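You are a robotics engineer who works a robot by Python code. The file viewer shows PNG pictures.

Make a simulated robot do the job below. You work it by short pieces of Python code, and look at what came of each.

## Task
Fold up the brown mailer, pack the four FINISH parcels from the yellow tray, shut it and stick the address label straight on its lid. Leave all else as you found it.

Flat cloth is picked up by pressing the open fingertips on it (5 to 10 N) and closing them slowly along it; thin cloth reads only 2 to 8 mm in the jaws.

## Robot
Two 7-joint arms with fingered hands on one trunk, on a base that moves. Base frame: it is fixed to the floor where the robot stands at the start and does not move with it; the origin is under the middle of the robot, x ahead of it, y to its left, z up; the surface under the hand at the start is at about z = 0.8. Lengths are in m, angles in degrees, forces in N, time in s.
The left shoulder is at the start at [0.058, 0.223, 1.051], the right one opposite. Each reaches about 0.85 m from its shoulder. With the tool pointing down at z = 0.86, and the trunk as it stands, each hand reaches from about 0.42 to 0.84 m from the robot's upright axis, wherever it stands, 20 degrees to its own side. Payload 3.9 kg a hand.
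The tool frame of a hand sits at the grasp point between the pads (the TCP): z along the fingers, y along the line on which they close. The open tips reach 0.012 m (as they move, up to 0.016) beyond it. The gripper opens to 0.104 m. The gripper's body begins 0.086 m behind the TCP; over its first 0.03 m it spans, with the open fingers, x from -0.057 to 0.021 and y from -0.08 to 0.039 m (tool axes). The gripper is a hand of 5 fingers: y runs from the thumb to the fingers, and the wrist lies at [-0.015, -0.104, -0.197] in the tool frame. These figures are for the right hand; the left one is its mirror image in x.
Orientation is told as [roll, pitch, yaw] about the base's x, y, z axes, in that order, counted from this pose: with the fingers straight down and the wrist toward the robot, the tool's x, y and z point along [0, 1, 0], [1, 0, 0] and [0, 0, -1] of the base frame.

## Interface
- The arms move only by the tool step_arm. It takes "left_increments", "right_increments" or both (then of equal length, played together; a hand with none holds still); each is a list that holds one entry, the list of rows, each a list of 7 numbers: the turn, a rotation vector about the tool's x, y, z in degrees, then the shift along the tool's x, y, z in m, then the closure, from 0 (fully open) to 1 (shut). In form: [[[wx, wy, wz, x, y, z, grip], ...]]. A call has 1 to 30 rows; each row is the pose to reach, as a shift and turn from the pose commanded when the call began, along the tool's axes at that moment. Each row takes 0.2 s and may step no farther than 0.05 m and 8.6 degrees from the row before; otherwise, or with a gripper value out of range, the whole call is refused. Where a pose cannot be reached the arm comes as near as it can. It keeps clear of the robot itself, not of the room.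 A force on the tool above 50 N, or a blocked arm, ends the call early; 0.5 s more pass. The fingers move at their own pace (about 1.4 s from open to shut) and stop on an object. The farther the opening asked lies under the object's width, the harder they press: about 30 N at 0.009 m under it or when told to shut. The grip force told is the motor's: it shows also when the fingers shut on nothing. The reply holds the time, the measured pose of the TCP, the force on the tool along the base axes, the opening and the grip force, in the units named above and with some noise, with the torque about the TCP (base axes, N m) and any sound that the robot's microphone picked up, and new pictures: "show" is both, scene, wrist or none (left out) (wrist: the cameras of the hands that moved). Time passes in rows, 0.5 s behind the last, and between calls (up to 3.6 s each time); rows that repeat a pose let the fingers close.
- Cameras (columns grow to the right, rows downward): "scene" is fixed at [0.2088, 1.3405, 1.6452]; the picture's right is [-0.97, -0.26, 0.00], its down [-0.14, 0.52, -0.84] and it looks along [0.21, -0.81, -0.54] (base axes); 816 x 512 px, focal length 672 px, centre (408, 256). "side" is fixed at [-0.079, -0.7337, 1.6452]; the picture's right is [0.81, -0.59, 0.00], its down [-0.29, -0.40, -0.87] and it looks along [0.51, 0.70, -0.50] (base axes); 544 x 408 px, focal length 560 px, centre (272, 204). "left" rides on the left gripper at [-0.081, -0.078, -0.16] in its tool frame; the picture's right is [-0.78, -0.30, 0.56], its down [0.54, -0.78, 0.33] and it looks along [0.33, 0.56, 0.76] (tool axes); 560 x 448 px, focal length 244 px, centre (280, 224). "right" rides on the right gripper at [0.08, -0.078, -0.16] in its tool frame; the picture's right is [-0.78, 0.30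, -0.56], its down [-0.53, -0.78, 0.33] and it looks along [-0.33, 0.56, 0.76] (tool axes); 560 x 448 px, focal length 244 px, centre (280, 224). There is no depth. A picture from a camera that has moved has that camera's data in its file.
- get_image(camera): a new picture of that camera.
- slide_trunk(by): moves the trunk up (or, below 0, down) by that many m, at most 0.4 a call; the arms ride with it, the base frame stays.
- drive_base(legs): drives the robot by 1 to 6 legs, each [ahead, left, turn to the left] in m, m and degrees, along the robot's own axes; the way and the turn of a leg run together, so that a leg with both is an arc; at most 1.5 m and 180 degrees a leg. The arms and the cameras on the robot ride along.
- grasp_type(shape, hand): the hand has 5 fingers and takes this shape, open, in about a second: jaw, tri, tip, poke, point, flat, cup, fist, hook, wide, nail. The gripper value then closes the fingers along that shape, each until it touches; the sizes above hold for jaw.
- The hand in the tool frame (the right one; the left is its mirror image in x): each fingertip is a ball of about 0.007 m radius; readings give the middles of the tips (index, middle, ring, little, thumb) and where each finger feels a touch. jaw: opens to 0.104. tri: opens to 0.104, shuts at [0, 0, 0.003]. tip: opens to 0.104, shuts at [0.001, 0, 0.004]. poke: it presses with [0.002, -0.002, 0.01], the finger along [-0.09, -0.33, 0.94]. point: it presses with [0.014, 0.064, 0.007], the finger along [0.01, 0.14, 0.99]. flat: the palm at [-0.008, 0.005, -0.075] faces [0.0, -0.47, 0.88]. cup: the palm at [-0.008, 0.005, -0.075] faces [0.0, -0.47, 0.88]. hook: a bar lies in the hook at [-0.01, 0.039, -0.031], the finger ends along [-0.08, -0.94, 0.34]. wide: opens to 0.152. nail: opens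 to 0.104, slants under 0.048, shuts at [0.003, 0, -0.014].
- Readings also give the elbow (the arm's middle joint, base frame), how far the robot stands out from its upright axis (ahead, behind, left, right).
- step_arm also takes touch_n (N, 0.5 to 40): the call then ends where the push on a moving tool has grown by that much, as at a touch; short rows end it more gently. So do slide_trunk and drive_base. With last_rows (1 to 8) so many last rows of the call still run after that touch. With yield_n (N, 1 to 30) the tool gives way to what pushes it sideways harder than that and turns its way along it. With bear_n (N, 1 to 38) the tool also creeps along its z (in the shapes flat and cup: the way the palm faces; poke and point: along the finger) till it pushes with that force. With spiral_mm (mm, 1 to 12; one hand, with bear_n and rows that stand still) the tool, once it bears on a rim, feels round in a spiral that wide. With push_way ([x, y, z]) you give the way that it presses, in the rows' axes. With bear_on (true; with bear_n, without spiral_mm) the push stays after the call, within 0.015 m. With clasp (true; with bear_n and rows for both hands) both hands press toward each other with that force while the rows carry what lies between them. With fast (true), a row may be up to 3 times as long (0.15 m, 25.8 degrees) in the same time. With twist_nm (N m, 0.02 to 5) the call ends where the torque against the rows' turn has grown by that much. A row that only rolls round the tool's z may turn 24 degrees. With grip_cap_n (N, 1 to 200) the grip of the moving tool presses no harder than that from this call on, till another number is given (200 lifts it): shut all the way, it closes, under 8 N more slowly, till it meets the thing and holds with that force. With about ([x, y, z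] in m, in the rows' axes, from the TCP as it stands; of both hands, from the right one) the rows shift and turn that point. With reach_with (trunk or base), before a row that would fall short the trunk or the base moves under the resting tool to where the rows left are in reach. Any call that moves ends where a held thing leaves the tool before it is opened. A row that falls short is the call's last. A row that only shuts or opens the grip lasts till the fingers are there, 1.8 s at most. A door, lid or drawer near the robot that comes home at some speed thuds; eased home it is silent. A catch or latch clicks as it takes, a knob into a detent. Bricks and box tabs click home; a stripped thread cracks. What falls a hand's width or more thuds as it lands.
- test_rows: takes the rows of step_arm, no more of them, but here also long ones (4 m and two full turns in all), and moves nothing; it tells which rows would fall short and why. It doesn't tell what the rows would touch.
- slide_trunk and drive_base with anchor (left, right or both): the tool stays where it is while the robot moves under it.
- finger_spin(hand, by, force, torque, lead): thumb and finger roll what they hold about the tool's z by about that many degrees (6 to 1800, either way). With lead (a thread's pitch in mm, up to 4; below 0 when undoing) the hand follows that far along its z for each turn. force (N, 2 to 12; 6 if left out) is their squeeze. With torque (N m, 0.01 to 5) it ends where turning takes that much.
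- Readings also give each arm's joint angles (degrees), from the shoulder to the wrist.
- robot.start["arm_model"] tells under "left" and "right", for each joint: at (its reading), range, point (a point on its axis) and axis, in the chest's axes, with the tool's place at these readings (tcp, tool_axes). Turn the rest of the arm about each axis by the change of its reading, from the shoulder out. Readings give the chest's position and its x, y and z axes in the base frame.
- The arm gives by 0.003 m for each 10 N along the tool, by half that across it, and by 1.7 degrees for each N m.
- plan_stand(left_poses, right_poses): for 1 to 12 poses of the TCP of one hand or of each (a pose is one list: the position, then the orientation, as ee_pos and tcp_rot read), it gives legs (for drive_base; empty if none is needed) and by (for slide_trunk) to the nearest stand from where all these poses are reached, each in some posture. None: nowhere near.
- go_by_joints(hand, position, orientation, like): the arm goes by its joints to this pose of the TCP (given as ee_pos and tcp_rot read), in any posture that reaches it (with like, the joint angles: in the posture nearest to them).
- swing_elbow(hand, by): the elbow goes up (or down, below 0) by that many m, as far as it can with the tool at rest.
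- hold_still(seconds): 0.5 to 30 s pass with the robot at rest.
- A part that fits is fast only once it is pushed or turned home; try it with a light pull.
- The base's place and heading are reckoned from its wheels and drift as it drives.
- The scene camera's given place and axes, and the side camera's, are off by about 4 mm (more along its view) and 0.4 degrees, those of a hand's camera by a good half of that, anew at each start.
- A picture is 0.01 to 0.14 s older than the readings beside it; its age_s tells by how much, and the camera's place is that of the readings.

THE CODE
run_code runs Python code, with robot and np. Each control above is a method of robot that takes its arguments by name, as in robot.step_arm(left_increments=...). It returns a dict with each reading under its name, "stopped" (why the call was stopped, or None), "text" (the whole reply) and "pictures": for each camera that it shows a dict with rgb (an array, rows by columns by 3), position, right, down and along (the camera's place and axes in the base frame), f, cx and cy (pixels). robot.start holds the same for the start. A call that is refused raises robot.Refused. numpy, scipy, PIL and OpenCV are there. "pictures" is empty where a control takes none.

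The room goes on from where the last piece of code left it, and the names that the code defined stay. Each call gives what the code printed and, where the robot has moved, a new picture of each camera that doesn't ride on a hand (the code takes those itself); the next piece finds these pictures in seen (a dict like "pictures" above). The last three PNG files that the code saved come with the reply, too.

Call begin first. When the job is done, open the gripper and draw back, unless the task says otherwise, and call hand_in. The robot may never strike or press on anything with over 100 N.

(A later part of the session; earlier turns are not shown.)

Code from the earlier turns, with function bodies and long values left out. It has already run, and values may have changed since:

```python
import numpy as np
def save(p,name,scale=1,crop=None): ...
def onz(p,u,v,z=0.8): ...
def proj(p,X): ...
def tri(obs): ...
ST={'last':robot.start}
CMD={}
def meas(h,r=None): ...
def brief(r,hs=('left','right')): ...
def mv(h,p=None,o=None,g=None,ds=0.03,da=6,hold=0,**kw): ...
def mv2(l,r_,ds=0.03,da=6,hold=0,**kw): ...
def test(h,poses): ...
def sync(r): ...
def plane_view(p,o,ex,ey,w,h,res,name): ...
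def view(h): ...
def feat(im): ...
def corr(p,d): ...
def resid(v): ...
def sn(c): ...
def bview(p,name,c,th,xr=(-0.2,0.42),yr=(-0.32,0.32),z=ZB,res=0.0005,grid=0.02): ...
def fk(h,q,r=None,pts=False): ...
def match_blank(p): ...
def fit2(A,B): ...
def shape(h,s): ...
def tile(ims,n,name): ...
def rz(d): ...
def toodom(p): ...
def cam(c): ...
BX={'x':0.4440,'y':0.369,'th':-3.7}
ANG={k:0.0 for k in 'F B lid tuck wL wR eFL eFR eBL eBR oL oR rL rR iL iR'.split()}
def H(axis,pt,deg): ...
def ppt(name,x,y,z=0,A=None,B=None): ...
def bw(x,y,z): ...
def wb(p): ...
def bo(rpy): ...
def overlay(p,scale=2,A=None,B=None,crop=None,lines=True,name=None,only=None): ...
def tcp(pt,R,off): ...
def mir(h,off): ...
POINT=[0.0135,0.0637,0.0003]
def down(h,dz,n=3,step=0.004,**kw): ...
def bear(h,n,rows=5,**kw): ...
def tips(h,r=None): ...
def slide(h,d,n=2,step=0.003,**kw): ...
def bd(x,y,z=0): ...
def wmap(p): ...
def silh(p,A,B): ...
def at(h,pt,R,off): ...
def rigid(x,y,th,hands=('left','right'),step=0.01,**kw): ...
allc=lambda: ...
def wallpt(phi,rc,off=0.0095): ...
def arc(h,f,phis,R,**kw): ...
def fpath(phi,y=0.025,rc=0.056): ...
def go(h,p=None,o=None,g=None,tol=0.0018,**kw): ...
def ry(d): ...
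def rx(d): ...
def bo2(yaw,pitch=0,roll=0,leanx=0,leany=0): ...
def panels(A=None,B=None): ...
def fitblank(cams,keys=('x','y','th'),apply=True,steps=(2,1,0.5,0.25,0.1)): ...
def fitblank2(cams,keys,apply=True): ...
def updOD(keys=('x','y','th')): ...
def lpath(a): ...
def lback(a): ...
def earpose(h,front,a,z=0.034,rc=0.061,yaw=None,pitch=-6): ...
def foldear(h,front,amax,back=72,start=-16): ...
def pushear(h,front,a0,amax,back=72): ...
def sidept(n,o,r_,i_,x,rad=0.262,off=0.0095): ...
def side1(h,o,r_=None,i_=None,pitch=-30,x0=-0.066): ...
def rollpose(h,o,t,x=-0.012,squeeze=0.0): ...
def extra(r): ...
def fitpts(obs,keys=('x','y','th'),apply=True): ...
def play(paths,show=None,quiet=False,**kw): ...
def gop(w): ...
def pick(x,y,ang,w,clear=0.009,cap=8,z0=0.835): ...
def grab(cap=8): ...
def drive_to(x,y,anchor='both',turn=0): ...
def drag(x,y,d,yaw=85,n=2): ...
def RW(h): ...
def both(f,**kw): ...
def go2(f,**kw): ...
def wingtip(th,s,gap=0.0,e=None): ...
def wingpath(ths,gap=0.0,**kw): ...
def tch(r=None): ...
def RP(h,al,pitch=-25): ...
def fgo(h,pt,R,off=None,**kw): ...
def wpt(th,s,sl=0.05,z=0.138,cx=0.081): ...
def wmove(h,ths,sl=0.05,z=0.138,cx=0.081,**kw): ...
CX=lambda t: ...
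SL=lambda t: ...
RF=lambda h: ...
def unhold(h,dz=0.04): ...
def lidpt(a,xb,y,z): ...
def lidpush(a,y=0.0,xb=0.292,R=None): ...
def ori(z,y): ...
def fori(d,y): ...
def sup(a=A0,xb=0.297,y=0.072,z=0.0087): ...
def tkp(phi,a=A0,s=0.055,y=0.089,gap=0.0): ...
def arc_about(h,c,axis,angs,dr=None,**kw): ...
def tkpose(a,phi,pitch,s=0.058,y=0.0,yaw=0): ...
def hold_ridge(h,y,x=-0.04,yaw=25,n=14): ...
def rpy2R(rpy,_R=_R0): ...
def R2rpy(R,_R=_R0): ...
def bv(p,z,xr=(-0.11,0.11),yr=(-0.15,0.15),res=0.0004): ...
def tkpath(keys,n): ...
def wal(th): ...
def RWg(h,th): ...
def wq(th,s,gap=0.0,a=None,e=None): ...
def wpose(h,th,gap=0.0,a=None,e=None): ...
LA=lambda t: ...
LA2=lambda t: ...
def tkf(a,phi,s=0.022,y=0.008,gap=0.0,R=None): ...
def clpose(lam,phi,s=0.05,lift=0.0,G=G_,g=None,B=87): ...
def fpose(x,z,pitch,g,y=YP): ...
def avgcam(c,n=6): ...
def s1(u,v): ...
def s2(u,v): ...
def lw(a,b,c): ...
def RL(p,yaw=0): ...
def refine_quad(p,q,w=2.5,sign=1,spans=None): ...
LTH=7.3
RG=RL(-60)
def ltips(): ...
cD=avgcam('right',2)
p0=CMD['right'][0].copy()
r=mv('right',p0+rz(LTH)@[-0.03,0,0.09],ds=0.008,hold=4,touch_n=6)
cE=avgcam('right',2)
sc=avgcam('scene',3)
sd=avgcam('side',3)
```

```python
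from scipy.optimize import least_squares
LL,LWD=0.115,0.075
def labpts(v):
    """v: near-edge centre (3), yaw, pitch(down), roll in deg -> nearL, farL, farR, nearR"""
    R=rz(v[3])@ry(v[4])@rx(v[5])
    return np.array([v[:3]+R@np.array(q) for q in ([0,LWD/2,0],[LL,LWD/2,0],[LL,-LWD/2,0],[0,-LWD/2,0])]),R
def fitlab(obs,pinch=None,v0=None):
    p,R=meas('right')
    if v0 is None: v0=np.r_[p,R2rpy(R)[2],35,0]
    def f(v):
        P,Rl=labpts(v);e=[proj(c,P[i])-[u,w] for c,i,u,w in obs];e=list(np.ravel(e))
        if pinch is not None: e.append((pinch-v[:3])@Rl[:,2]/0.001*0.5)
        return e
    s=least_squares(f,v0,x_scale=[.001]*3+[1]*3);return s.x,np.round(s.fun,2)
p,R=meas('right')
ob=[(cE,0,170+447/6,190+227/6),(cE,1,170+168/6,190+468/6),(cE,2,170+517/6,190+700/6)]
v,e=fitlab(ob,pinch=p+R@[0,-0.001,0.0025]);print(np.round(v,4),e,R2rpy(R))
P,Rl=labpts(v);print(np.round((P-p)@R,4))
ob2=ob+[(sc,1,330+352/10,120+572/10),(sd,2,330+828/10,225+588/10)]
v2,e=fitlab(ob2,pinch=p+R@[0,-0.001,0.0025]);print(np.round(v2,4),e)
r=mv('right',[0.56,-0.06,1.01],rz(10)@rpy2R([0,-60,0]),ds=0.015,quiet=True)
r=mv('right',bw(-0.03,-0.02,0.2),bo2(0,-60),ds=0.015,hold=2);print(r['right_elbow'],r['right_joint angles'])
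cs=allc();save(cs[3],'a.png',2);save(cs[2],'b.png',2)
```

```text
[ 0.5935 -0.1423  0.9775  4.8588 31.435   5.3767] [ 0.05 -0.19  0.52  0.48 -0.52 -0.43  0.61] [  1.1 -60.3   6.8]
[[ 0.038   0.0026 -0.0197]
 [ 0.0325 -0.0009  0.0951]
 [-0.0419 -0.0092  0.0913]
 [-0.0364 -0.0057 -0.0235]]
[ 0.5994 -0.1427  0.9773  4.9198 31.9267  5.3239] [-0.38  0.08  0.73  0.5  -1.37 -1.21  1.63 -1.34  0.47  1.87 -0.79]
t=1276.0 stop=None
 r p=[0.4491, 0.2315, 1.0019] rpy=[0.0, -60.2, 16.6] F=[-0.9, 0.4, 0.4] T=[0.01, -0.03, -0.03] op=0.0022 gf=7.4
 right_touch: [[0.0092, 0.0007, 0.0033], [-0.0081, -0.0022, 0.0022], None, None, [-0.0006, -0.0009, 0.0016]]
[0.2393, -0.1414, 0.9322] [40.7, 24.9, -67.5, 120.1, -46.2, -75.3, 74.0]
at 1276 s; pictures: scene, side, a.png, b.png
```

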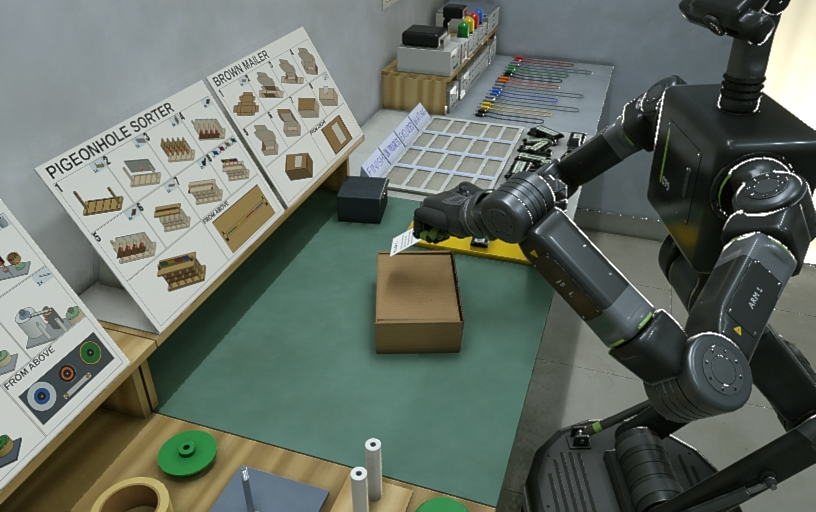

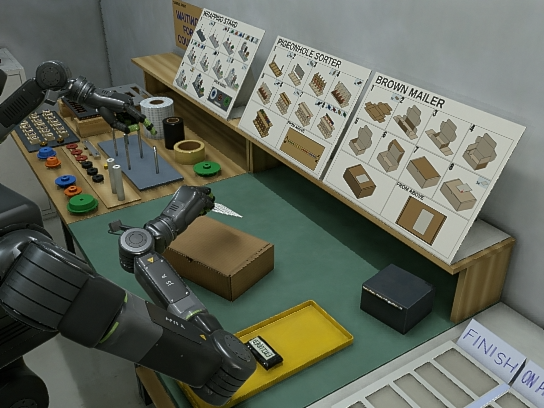

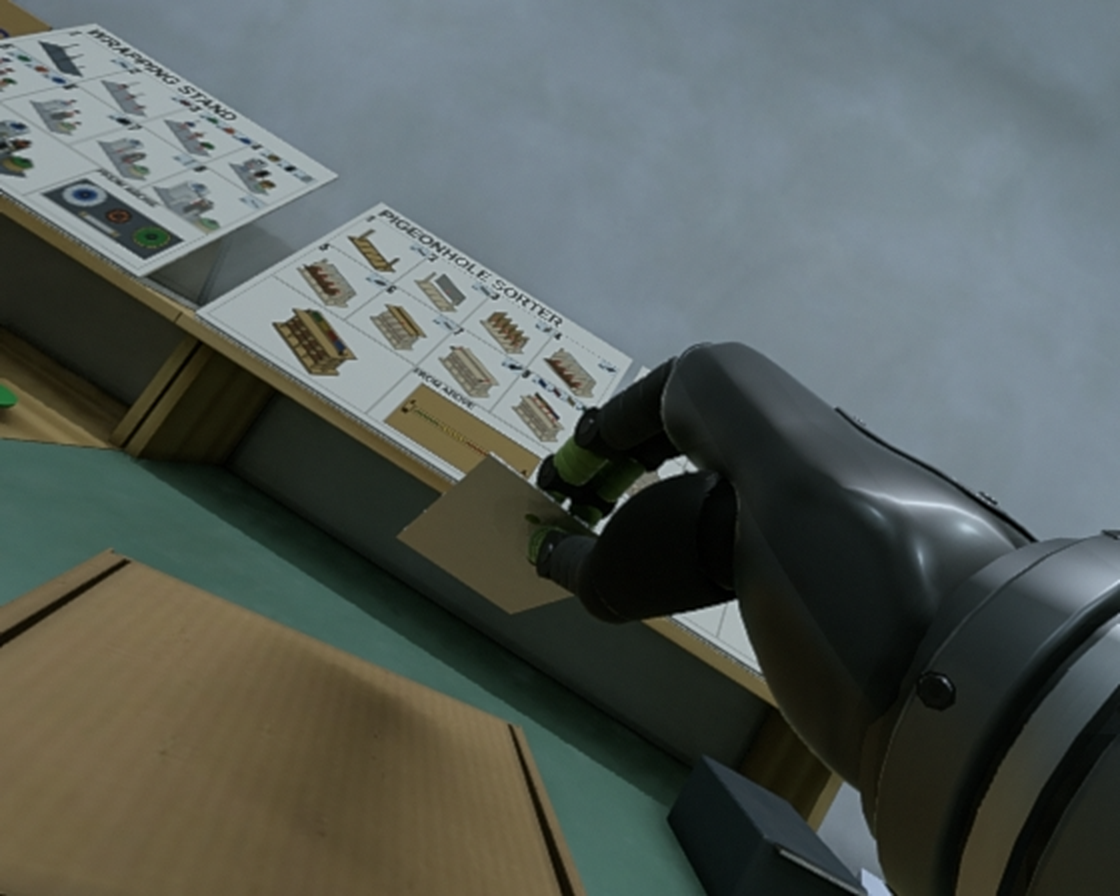

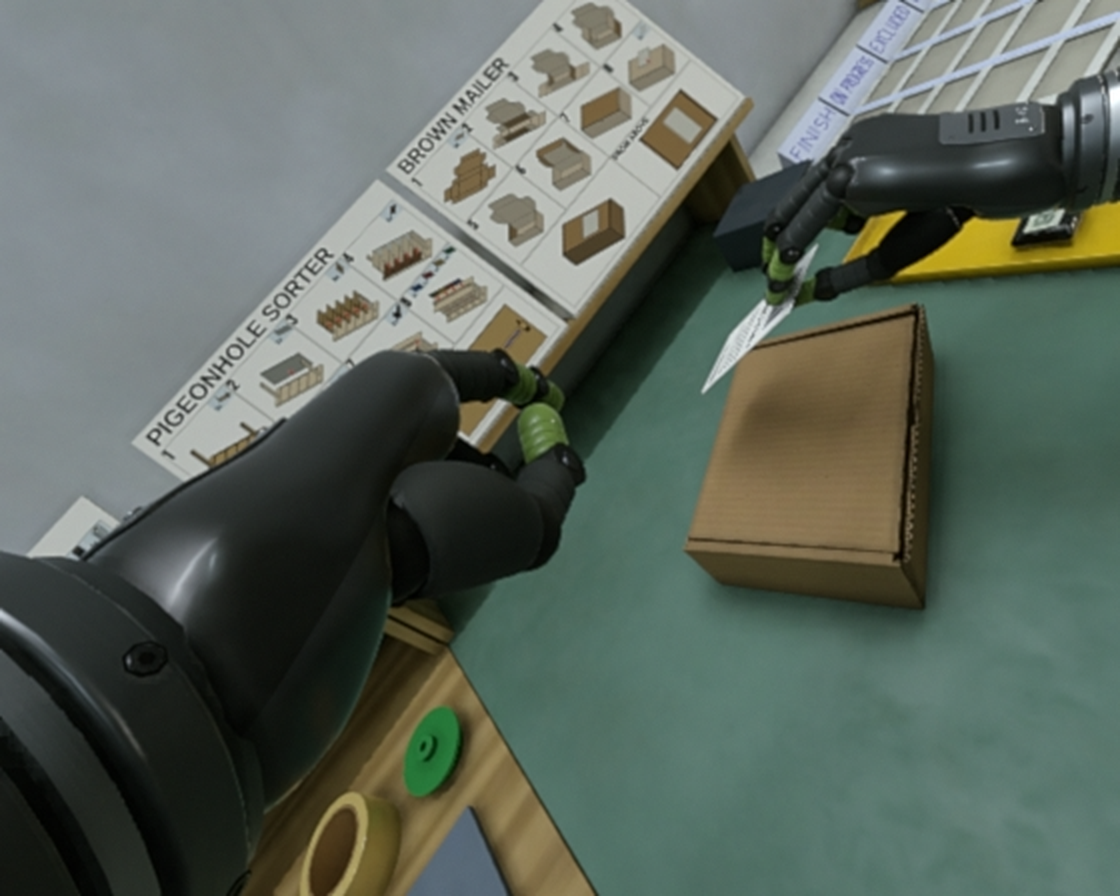

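```python
ANG.update(B=89,lid=92,tuck=88,F=88)
r=robot.swing_elbow(hand='right',by=0.12);ST['last']=r;CMD['right']=meas('right');brief(r,('right',));print(r['right_elbow'],r['right_joint angles'])
RP=bo2(-78,-8)
print(test('left',[(at('left',q,RP,POINT),RP) for q in [(0.07,0.12,0.2),(0.075,0.03,0.14),(0.052,-0.02,0.11),(0.052,-0.02,0.08)]]))
r=fgo('left',(0.09,0.10,0.20),RP);print(r['left_elbow'],r['left_joint angles'])
cs=allc();save(cs[3],'a.png',2);save(cs[2],'b.png',2)
```

```text
t=1277.5 stop=None
 r p=[0.4487, 0.2315, 1.0024] rpy=[0.1, -60.3, 16.5] F=[0.4, 0.4, -0.2] T=[0.02, -0.01, 0.03] op=0.0022 gf=7.5
 right_touch: [[0.0091, 0.0005, 0.0024], [-0.0075, -0.002, 0.002], None, None, [-0.0007, -0.0006, 0.0021]]
[0.3221, -0.1376, 1.0494] [69.4, 28.2, -98.1, 120.2, -34.3, -93.7, 95.2]
every row is in reach
left fingertips at the last pose, as now bent (base frame): [[0.529, 0.258, 0.878], [0.513, 0.336, 0.925], [0.524, 0.346, 0.929], [0.535, 0.352, 0.933], [0.508, 0.286, 0.9]]
t=1279.8 stop=None
 l p=[0.5168, 0.4444, 0.9902] rpy=[0.0, -8.4, -61.5] F=[-0.4, -0.2, -0.8] T=[0.02, 0.0, -0.02] op=0.0961 gf=0.0
 right_touch: [[0.0093, 0.0017, 0.0031], [-0.008, -0.0021, 0.0021], None, None, [-0.0008, -0.0009, 0.0024]]
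[0.1732, 0.5387, 1.1002] [77.0, 21.9, -44.0, 46.5, 90.4, -84.1, -59.9]
at 1280 s; pictures: scene, side, a.png, b.png
```

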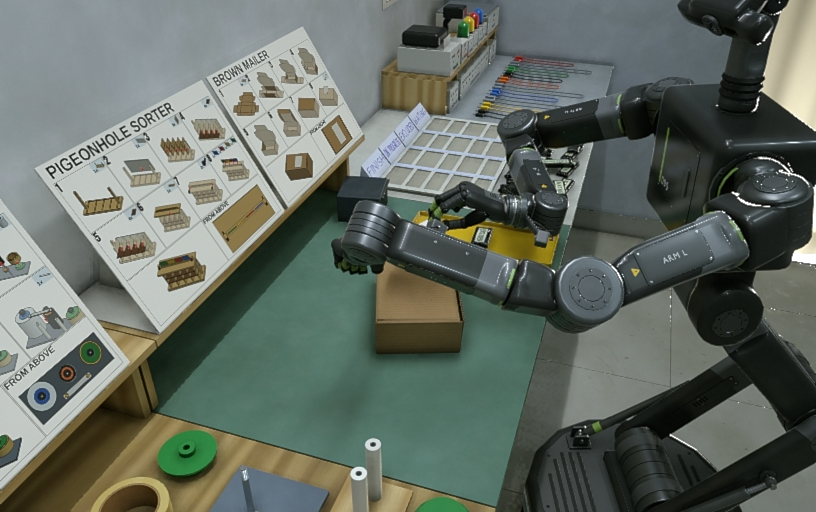

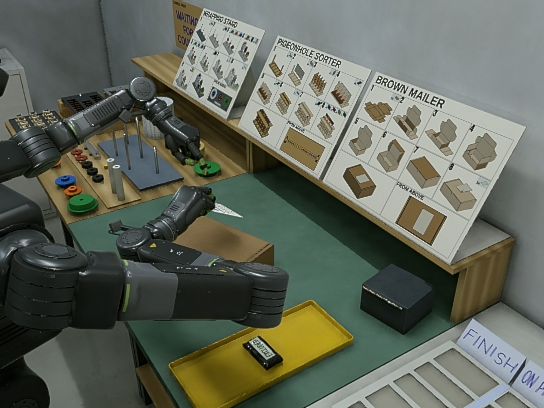

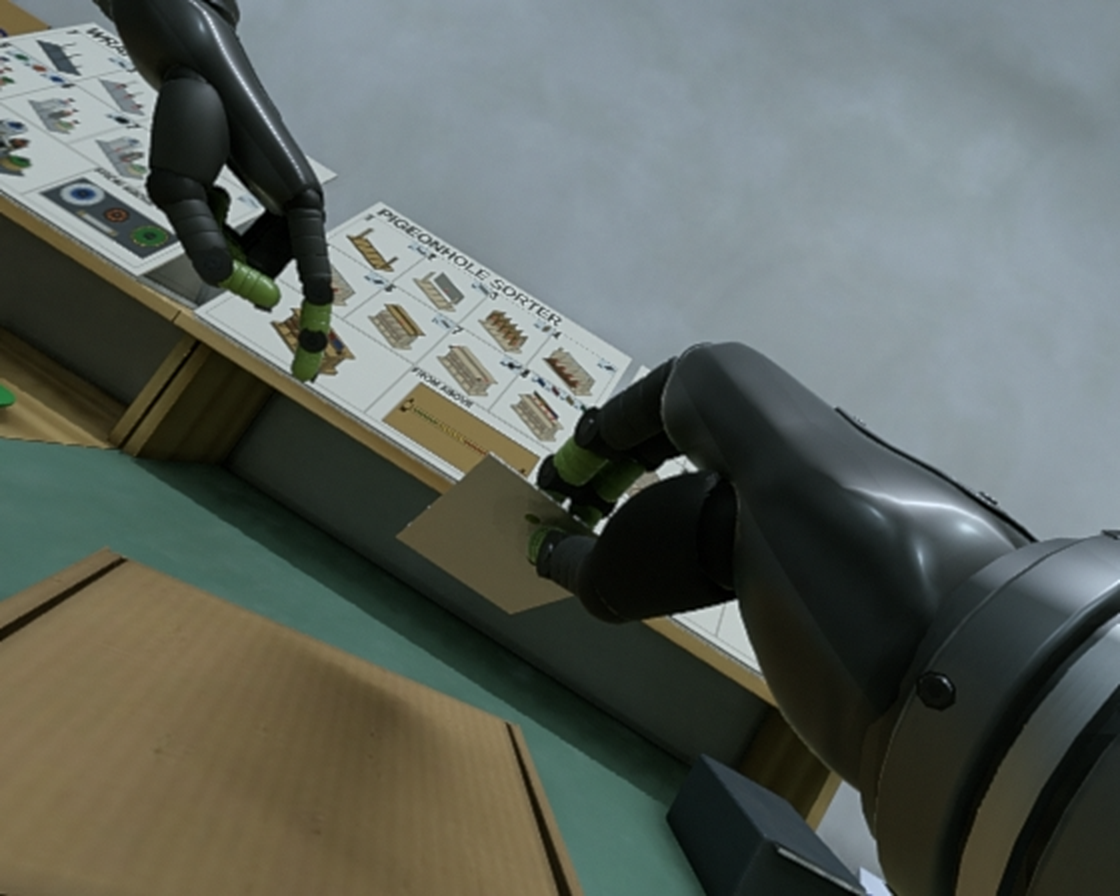

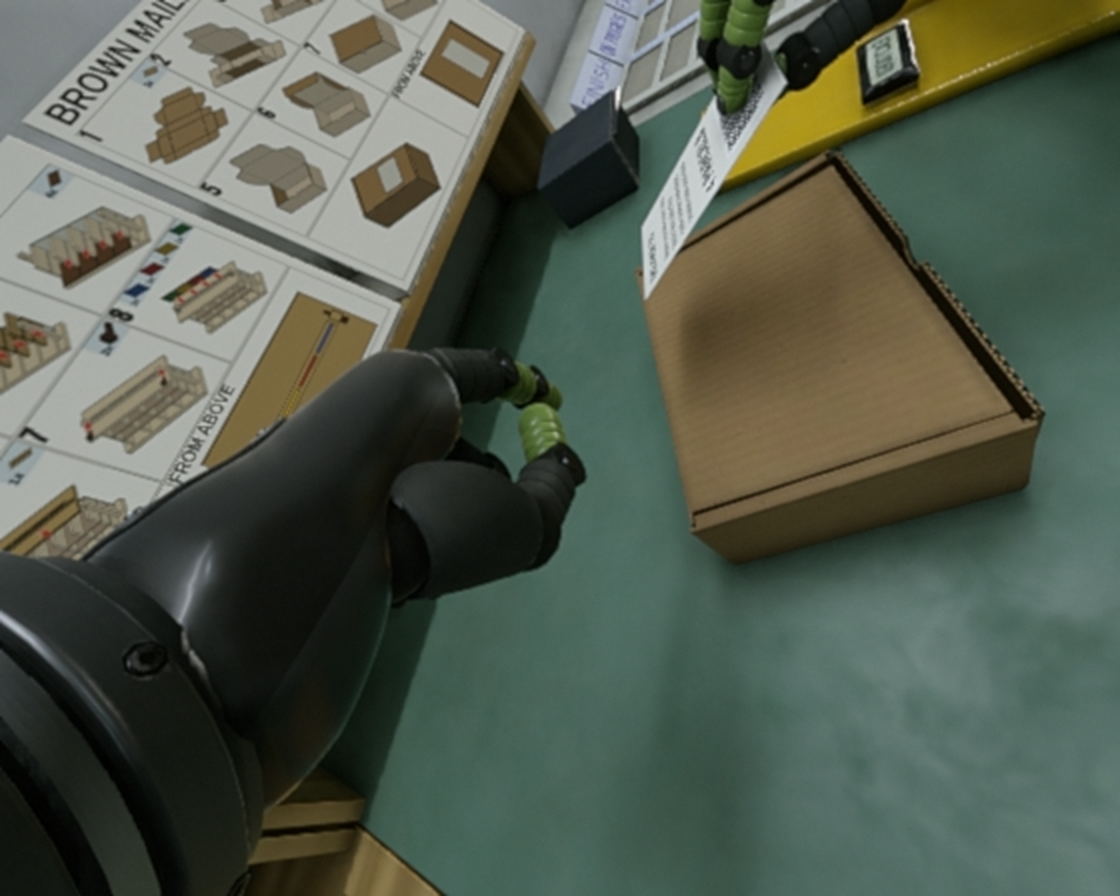

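```python
LT={}
def setLT(v):
    p,R=meas('right');P,Rl=labpts(v);LT['R']=R.T@Rl;LT['c']=R.T@(v[:3]-p)
Pt=np.array([[0.038,0.0026,-0.0197],[0.0325,-0.0009,0.0951],[-0.0419,-0.0092,0.0913],[-0.0364,-0.0057,-0.0235]])
ex=(Pt[1]-Pt[0]);ex/=np.linalg.norm(ex);ey=Pt[0]-Pt[3];ey-=ex*(ex@ey);ey/=np.linalg.norm(ey)
LT['R']=np.column_stack([ex,ey,np.cross(ex,ey)]);LT['c']=(Pt[0]+Pt[3])/2
def labpose(far,pitch=31.5,yaw=0,roll=0):
    Rl=rz(BX['th']+yaw)@ry(pitch)@rx(roll);R=Rl@LT['R'].T
    return bw(*far)-Rl@np.array([LL,0,0])-R@LT['c'],R
p,R=labpose((0.0575,-0.02,0.095));print(wb(p),R2rpy(R))
r=mv('right',p,R,ds=0.008,da=2,hold=3);print(r['right_elbow'],r['right_joint angles'])
r=fgo('left',(0.10,0.05,0.15),RP,quiet=True)
cL=avgcam('left',3);cR=avgcam('right',3);sd=avgcam('side',3);sc=avgcam('scene',3)
save(cL,'a.png',4,(270,20,560,320));save(cR,'b.png',4,(20,180,340,400));save(sc,'c.png',6,(350,220,500,360))
```

```text
[-0.02104125 -0.01952237  0.14567236] [ -8.02859987 -59.64426348  28.95568023]
t=1282.7 stop=None
 r p=[0.46, 0.2349, 0.9455] rpy=[-7.3, -59.5, 28.5] F=[-0.2, -0.9, 0.0] T=[-0.05, 0.0, 0.01] op=0.0031 gf=6.8
 right_touch: [[0.0091, 0.0006, 0.0028], [-0.0075, -0.0006, 0.0022], None, None, [-0.0011, -0.0008, 0.0022]]
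[0.3115, -0.1472, 1.0357] [66.6, 30.0, -103.0, 113.3, -40.1, -83.9, 100.6]
at 1285 s; pictures: scene, side, a.png, b.png, c.png
```

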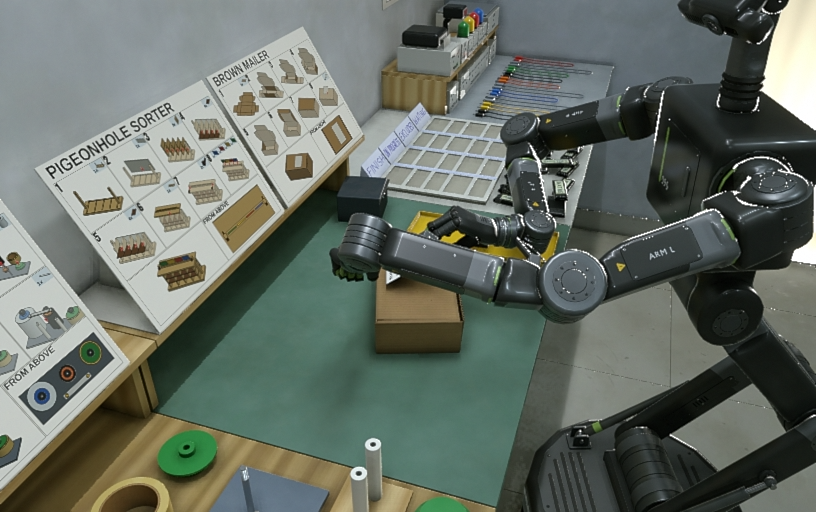

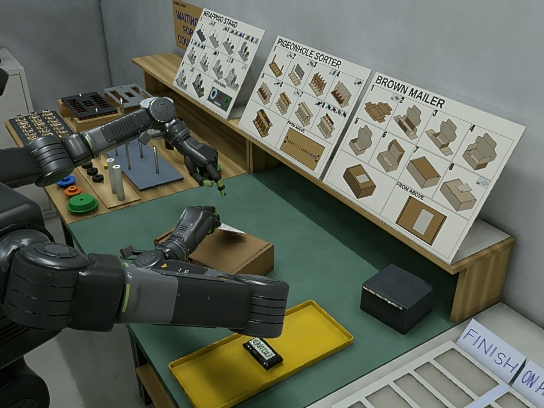

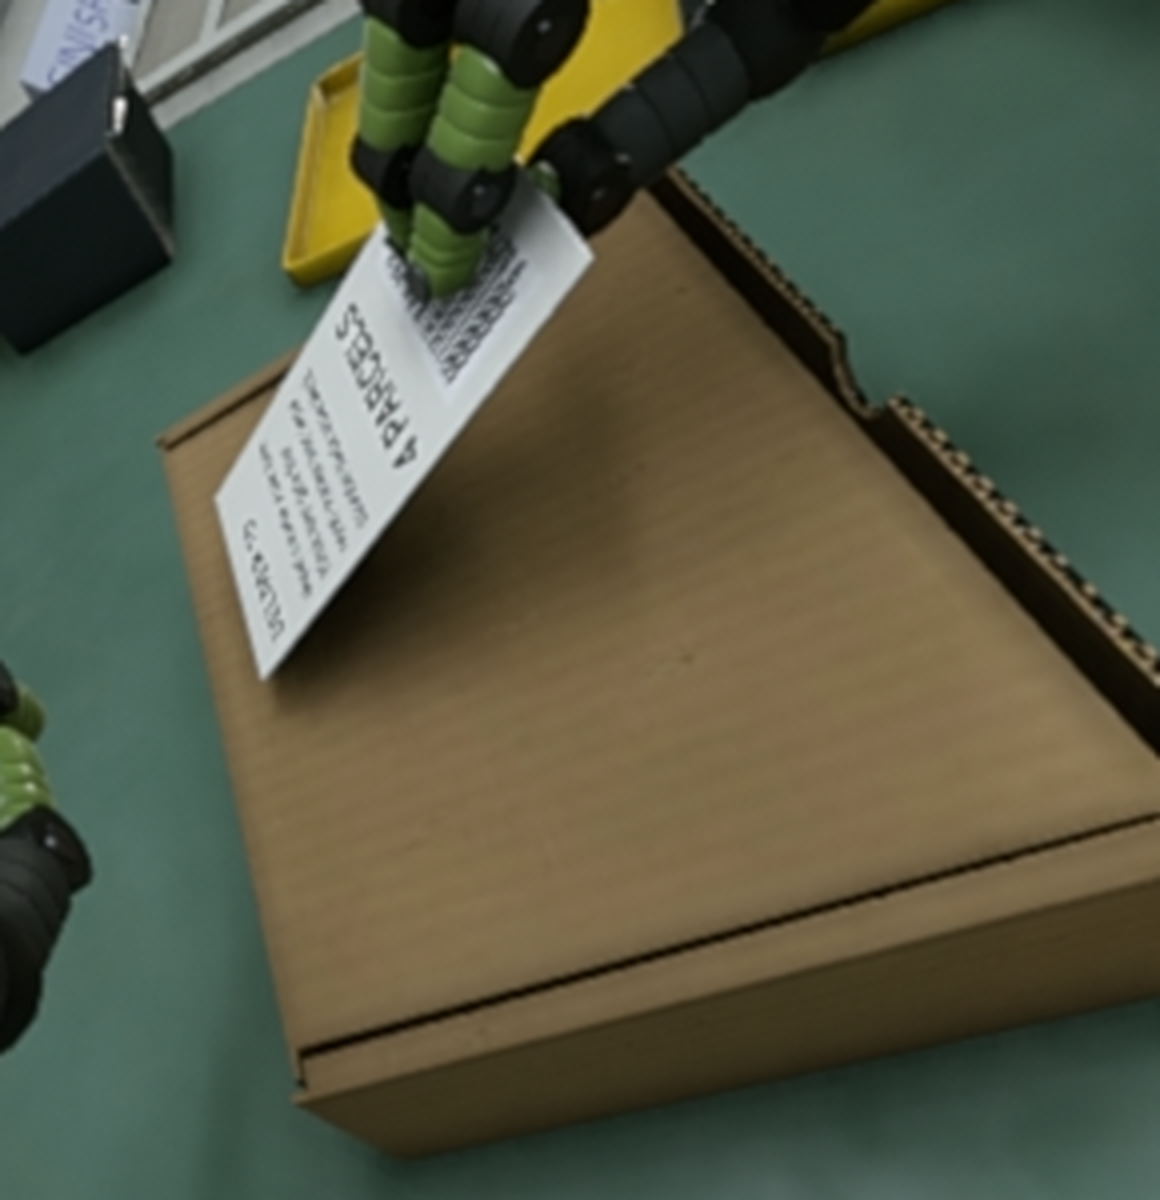

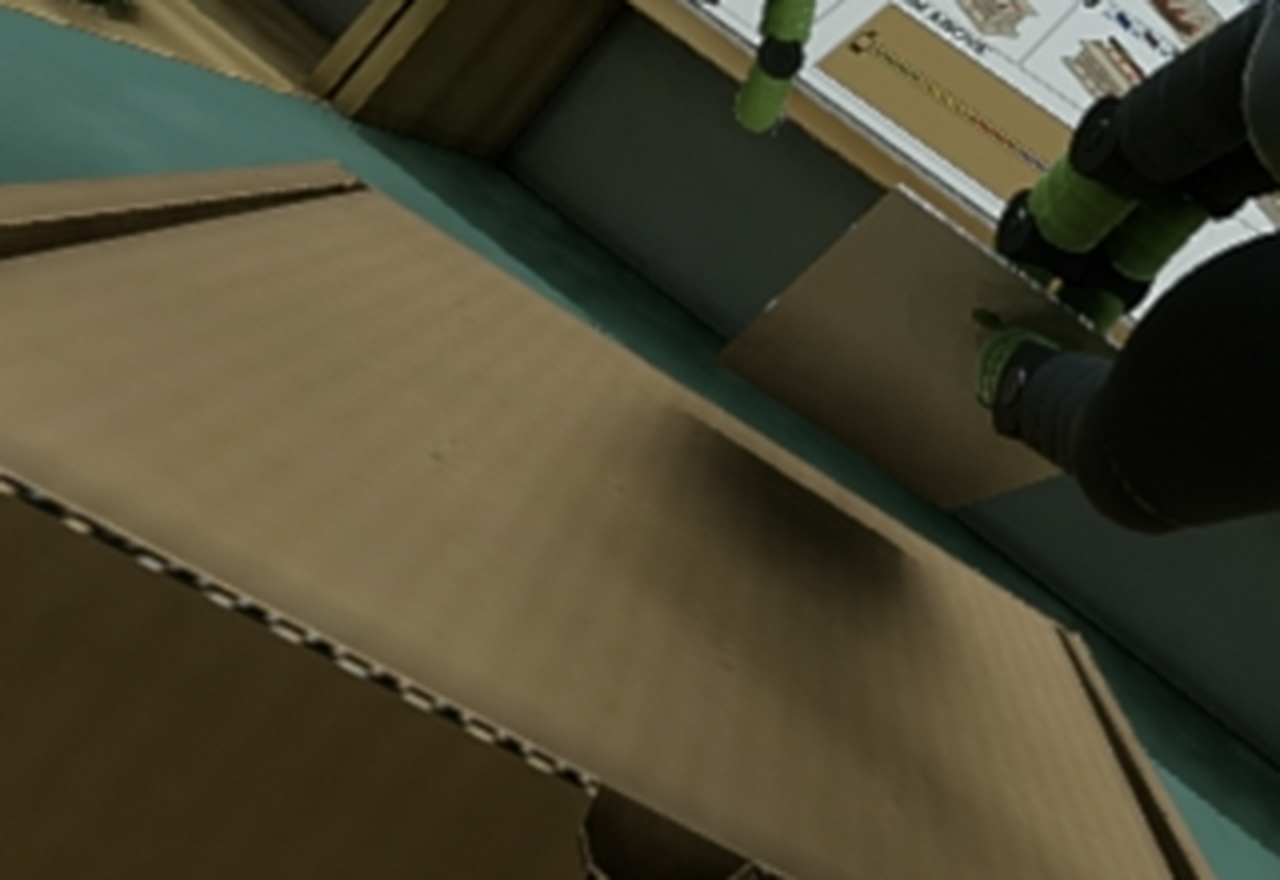

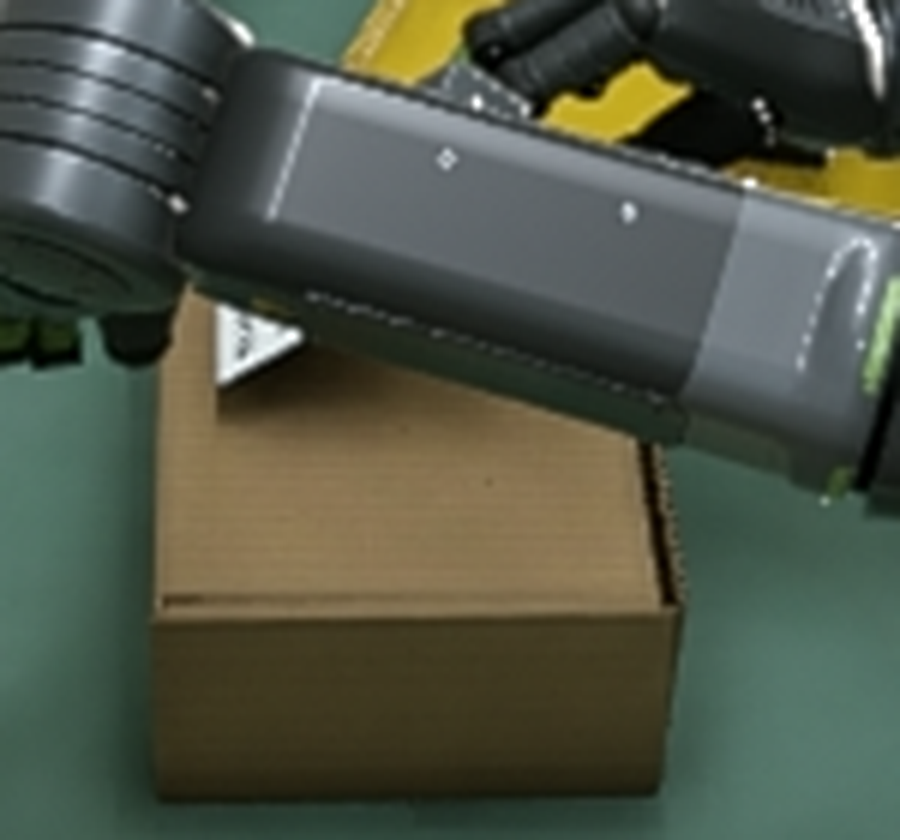

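```python
def L_(u,v): return (270+u/4,20+v/4)
def R_(u,v): return (20+u/4,180+v/4)
pairs={'nearL':((595,258),(898,186)),'farL':((263,682),(718,355)),'farR':((213,498),(952,512)),'boxBL':((295,1100),(335,161)),'boxBR':((157,441),(1080,633))}
W={}
for k,(a,b) in pairs.items():
    X,e=tri([(cL,*L_(*a)),(cR,*R_(*b))]);W[k]=X;print(k,np.round(wb(X),4),e)
for k in('boxBL','boxBR'): print(k,'on z',np.round(wb(onz(cL,*L_(*pairs[k][0]),0.876)),4))
p,R=meas('right');pin=p+R@[0,-0.001,0.0025]
obL=[(cL,i,*L_(*pairs[k][0])) for i,k in enumerate(('nearL','farL','farR'))]
obR=[(cR,i,*R_(*pairs[k][1])) for i,k in enumerate(('nearL','farL','farR'))]
for nm,ob in (('L',obL),('R',obR),('both',obL+obR)):
    v,e=fitlab(ob,pinch=pin,v0=np.r_[p,BX['th'],31,0]);P,Rl=labpts(v)
    print(nm,'yaw',round(v[3]-BX['th'],2),'pitch',round(v[4],2),'roll',round(v[5],2),np.round([wb(q) for q in P],4).tolist(),e)
bv(cL,0.0755,xr=(-0.1,0.11),yr=(-0.14,0.14),res=0.00028).save('a.png')
```

```text
nearL [-0.0354  0.018   0.154 ] [array([0.1, 0.1]), array([ 0.2, -0. ])]
farL [0.0602 0.0183 0.092 ] [array([-0.4, -0.7]), array([-0.8,  0.2])]
farR [ 0.0609 -0.0602  0.0913] [array([-0.2, -0.4]), array([-0.5,  0.2])]
boxBL [0.0816 0.1231 0.0761] [array([0.1, 0.1]), array([0.1, 0. ])]
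boxBR [ 0.0801 -0.1248  0.0772] [array([-0.3, -0.7]), array([-0.8,  0.3])]
boxBL on z [0.0816 0.123  0.076 ]
boxBR on z [ 0.0804 -0.1246  0.076 ]
L yaw -0.41 pitch 33.55 roll -1.42 [[-0.0355, 0.0176, 0.1536], [0.0604, 0.0169, 0.0901], [0.0608, -0.0581, 0.0916], [-0.035, -0.0574, 0.1552]] [ 0.11  0.16  0.03 -0.59  0.04  0.44 -0.44]
R yaw -1.01 pitch 32.12 roll 0.18 [[-0.039, 0.0186, 0.154], [0.0584, 0.0169, 0.0929], [0.0569, -0.0581, 0.0927], [-0.0404, -0.0564, 0.1538]] [ 0.07 -0.24  0.64  0.61 -0.65 -0.54  0.74]
both yaw -0.82 pitch 33.01 roll -0.4 [[-0.0355, 0.0181, 0.1541], [0.0609, 0.0168, 0.0914], [0.0602, -0.0582, 0.0918], [-0.0363, -0.0569, 0.1545]] [ 0.29  0.03 -1.04 -1.1   0.42 -0.06  0.11 -0.13  0.04  1.3  -1.45 -0.93
 -0.29]
at 1285 s; pictures: a.png
```

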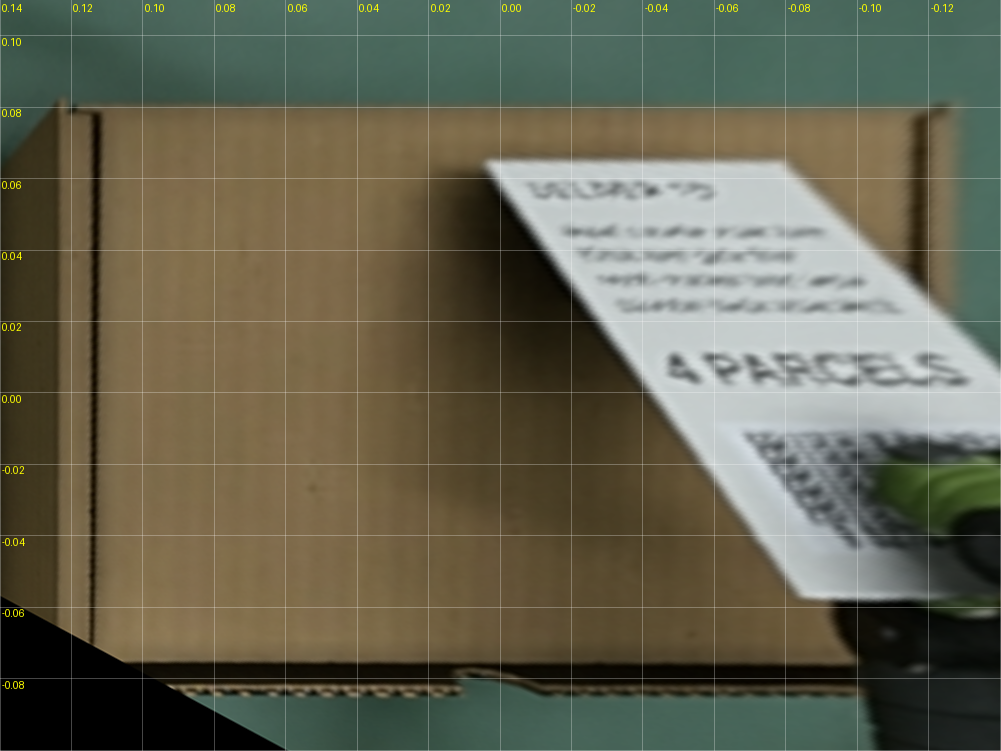

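```python
vL,e=fitlab(obL,pinch=pin,v0=np.r_[p,BX['th'],31,0]);P,Rl=labpts(vL)
far0=(W['farL']+W['farR'])/2
pc,Rc=CMD['right'];pm,_=meas('right')
FAR=bw(0.0572,-0.021,0.0757)
p1=pc+(FAR-far0);print(np.round(wb(p1),4),np.round(p1-pc,4))
r=mv('right',p1+[0,0,0.008],Rc,ds=0.004,hold=1,quiet=True)
r=mv('right',p1,Rc,ds=0.002,hold=2)
d=rz(BX['th']).T@(pin+(FAR-far0)-FAR);RAD=np.hypot(d[0],d[2]);A0=np.degrees(np.arctan2(d[2],-d[0]));print(d,RAD,A0)
def arc(a): return p1+rz(BX['th'])@np.array([-RAD*(np.cos(np.radians(a))-np.cos(np.radians(A0))),0,RAD*(np.sin(np.radians(a))-np.sin(np.radians(A0)))])
cL=avgcam('left',2);cR=avgcam('right',2)
im1=bv(cL,0.0755,xr=(-0.1,0.1),yr=(-0.14,0.14),res=0.0003)
r=play({'right':[(arc(a),Rc,1.0) for a in np.linspace(A0,22,8)[1:]]+[(arc(22),Rc,1.0)]*2});tch()
cL=avgcam('left',2);cR=avgcam('right',2)
im1.save('a.png');bv(cL,0.0755,xr=(-0.1,0.1),yr=(-0.14,0.14),res=0.0003).save('b.png');save(cR,'c.png',5,(120,170,340,350))
```

```text
[-0.0244 -0.0195  0.1297] [-0.0032 -0.001  -0.016 ]
t=1287.7 stop=None
 r p=[0.4566, 0.2354, 0.9291] rpy=[-7.2, -59.5, 28.5] F=[-0.4, -0.5, -0.9] T=[0.0, 0.0, -0.01] op=0.0016 gf=6.9
 right_touch: [[0.0087, 0.0, 0.0027], [-0.0076, -0.0016, 0.002], None, None, [-0.0006, -0.0016, 0.0021]]
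[-0.08043788  0.00012042  0.0515285 ] 0.095527159412483 32.64362185333292
t=1289.6 stop=None
 r p=[0.4477, 0.2327, 0.9133] rpy=[-7.2, -59.5, 28.5] F=[-0.5, 0.6, 0.1] T=[0.03, 0.03, -0.02] op=0.0021 gf=7.0
 right_touch: [[0.0086, 0.0007, 0.0045], [-0.0081, -0.0019, 0.003], None, None, [-0.0007, -0.0023, 0.0003]]
right [[-0.0307, -0.0109, 0.1111], [-0.0315, -0.0278, 0.1107], None, None, [-0.0348, -0.0207, 0.1112]]
at 1290 s; pictures: scene, side, a.png, b.png, c.png
```

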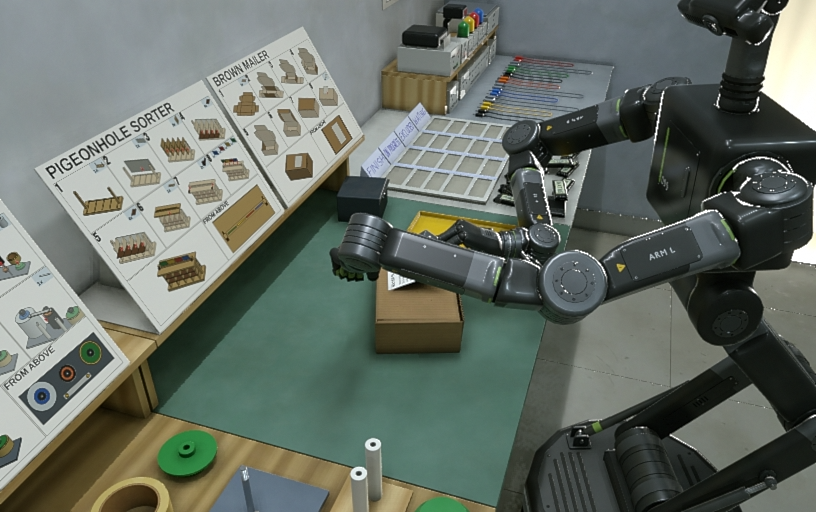

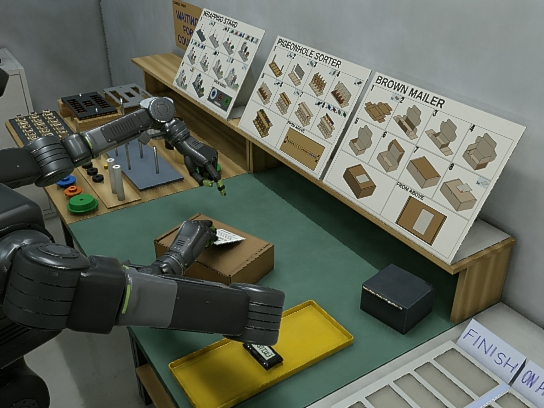

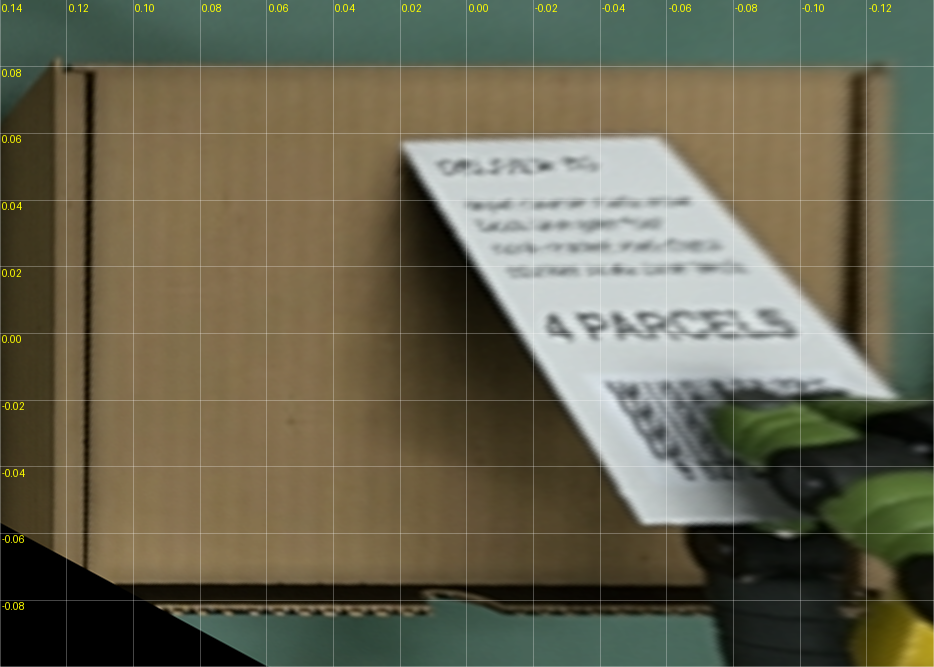

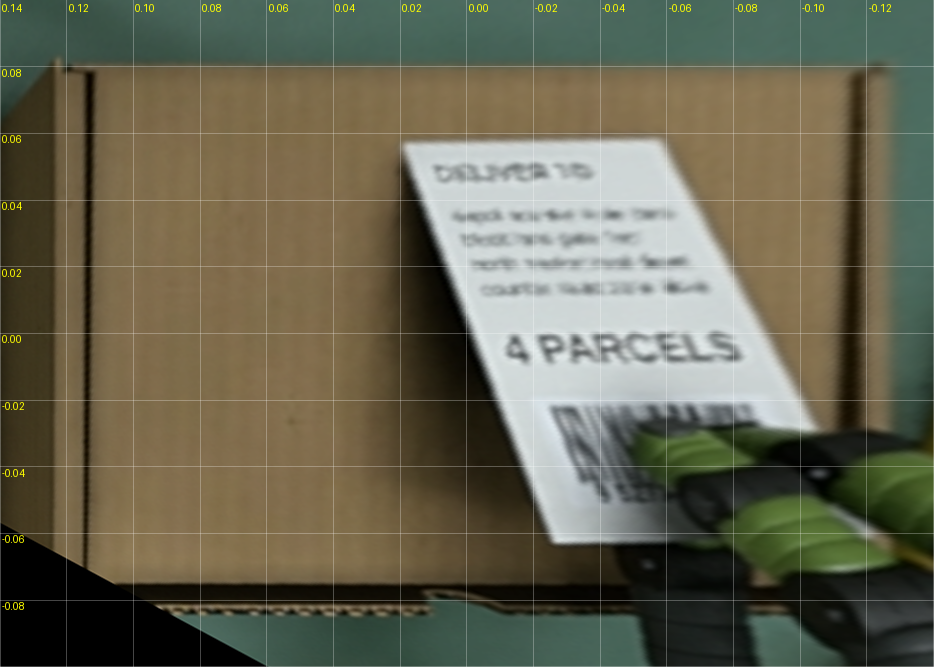

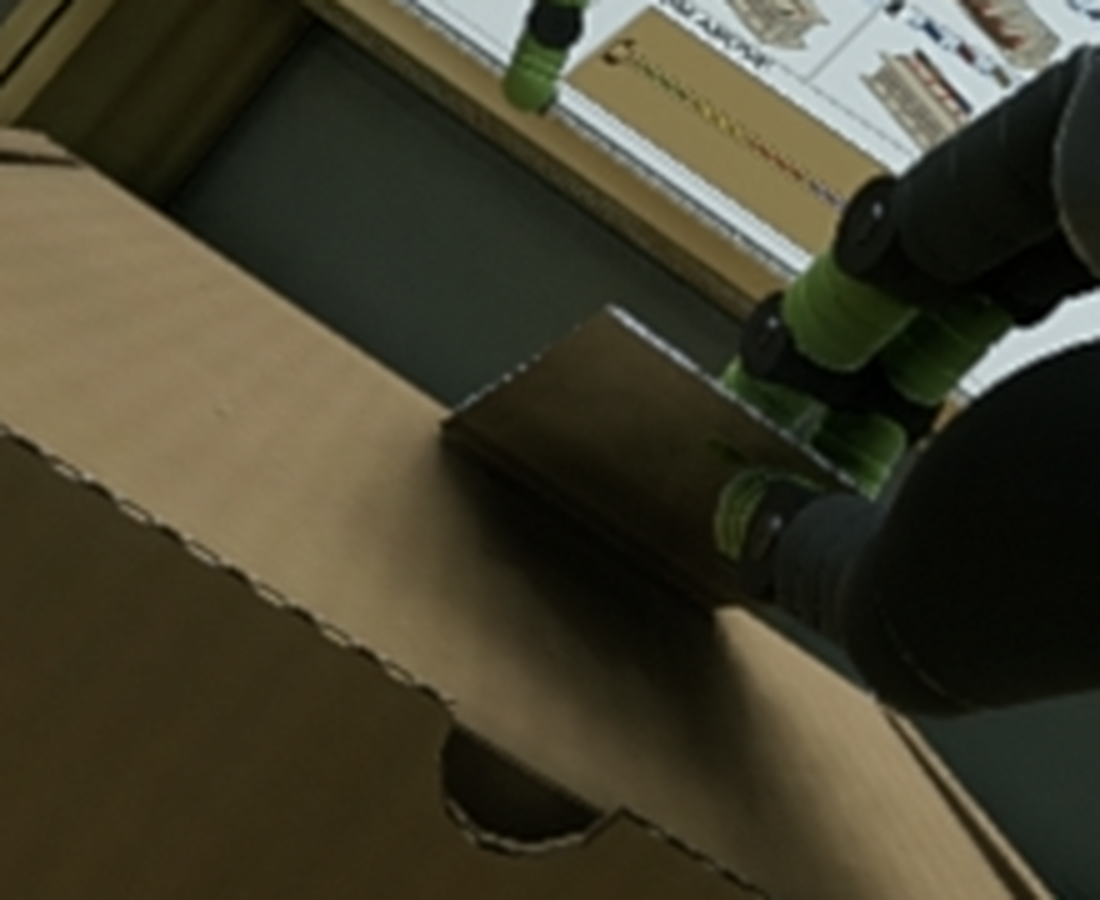

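```python
from scipy.ndimage import map_coordinates
def edgefit(c,a,b,z=0.0755,w=0.003,ch=2,sign=1,n=40):
    """edge between box-frame points a,b (on plane z); sign=+1: brighter on the left of a->b. returns fitted end points"""
    a=np.array(a,float);b=np.array(b,float);t=(b-a)/np.linalg.norm(b-a);nn=np.array([-t[1],t[0]]);im=np.asarray(c['rgb']).astype(float)
    g=im[...,ch] if isinstance(ch,int) else im@np.array(ch)
    ss=np.linspace(-w,w,61);F=np.linspace(0,1,n);o=[]
    for f in F:
        X=np.array([bw(*(a+f*(b-a)+s*nn),z) for s in ss]);uv=proj(c,X);v=map_coordinates(g,[uv[:,1]-0.5,uv[:,0]-0.5],order=1)
        d=sign*np.gradient(v);d=np.clip(d-0.4*d.max(),0,None);o.append(d@ss/max(d.sum(),1e-9))
    k=np.polyfit(F,o,1);A=a+k[1]*nn;B=b+(k[0]+k[1])*nn
    return A.round(4),B.round(4),round(float(np.degrees(np.arctan2(*(B-A)[::-1]))),2),round(float(np.std(o-np.polyval(k,F))),5)
print('label far',edgefit(cL,(0.0575,-0.055),(0.0575,0.016)))
print('lid back',edgefit(cL,(0.080,-0.105),(0.080,0.105),ch=(1,-1,0)))
print('lid back (lum)',edgefit(cL,(0.080,-0.105),(0.080,0.105),ch=0))
print('lid front',edgefit(cL,(-0.0755,0.0),(-0.0755,0.09),ch=0,sign=-1))
print('lid left',edgefit(cL,(-0.06,0.112),(0.07,0.112),ch=0,sign=-1))
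uvn=proj(cL,bw(0.1-543*0.0003,0.14-552*0.0003,0.0755))
X,e=tri([(cL,*uvn),(cR,120+610/5,170+305/5)]);print('nearL',wb(X).round(4),e)
print(np.round(wb(meas('right')[0]),4),np.round(wb(CMD['right'][0]),4))
```

```text
label far (array([ 0.0583, -0.055 ]), array([0.0574, 0.016 ]), 90.79, 4e-05)
lid back (array([ 0.0802, -0.105 ]), array([0.0811, 0.105 ]), 89.75, 0.00011)
lid back (lum) (array([ 0.0797, -0.105 ]), array([0.0808, 0.105 ]), 89.71, 0.00011)
lid front (array([-0.0754,  0.    ]), array([-0.0748,  0.09  ]), 89.62, 0.00025)
lid left (array([-0.06  ,  0.1137]), array([0.07 , 0.112]), -0.76, 7e-05)
nearL [-0.0498  0.0181  0.1189] [array([-0.2, -0.7]), array([-0.8,  0.2])]
[-0.034  -0.0197  0.1133] [-0.0325 -0.0195  0.114 ]
at 1290 s; pictures: none, as the robot has not moved
```

```python
CF=bw(0.0575,-0.0197,0.0757)
def arc2(a,dy): 
    Q=rz(dy);return (CF+Q@(arc(a)-CF),Q@Rc,1.0)
P=[arc2(22-2*t,-1.1*t) for t in np.linspace(0,1,6)[1:]]
r=play({'right':P+[P[-1]]*2});tch()
cL=avgcam('left',3);cR=avgcam('right',2)
print('label far',edgefit(cL,(0.0575,-0.055),(0.0575,0.016)))
print('lid back',edgefit(cL,(0.080,-0.105),(0.080,0.105),ch=(1,-1,0)))
bv(cL,0.0755,xr=(-0.1,0.1),yr=(-0.14,0.14),res=0.0003).save('b.png')
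```

```text
t=1291.3 stop=None
 r p=[0.4455, 0.2342, 0.9098] rpy=[-7.5, -60.0, 27.5] F=[-0.2, 0.5, -0.5] T=[0.03, -0.01, 0.0] op=0.0010 gf=7.0
 right_touch: [[0.0091, 0.0001, 0.0042], [-0.0079, -0.002, 0.0039], None, None, [-0.0009, -0.002, 0.001]]
right [[-0.0328, -0.0085, 0.1072], [-0.0327, -0.0256, 0.1067], None, None, [-0.0357, -0.0187, 0.1076]]
label far (array([ 0.0577, -0.055 ]), array([0.0594, 0.016 ]), 88.61, 5e-05)
lid back (array([ 0.0802, -0.105 ]), array([0.0811, 0.105 ]), 89.76, 9e-05)
at 1291 s; pictures: scene, side, b.png
```

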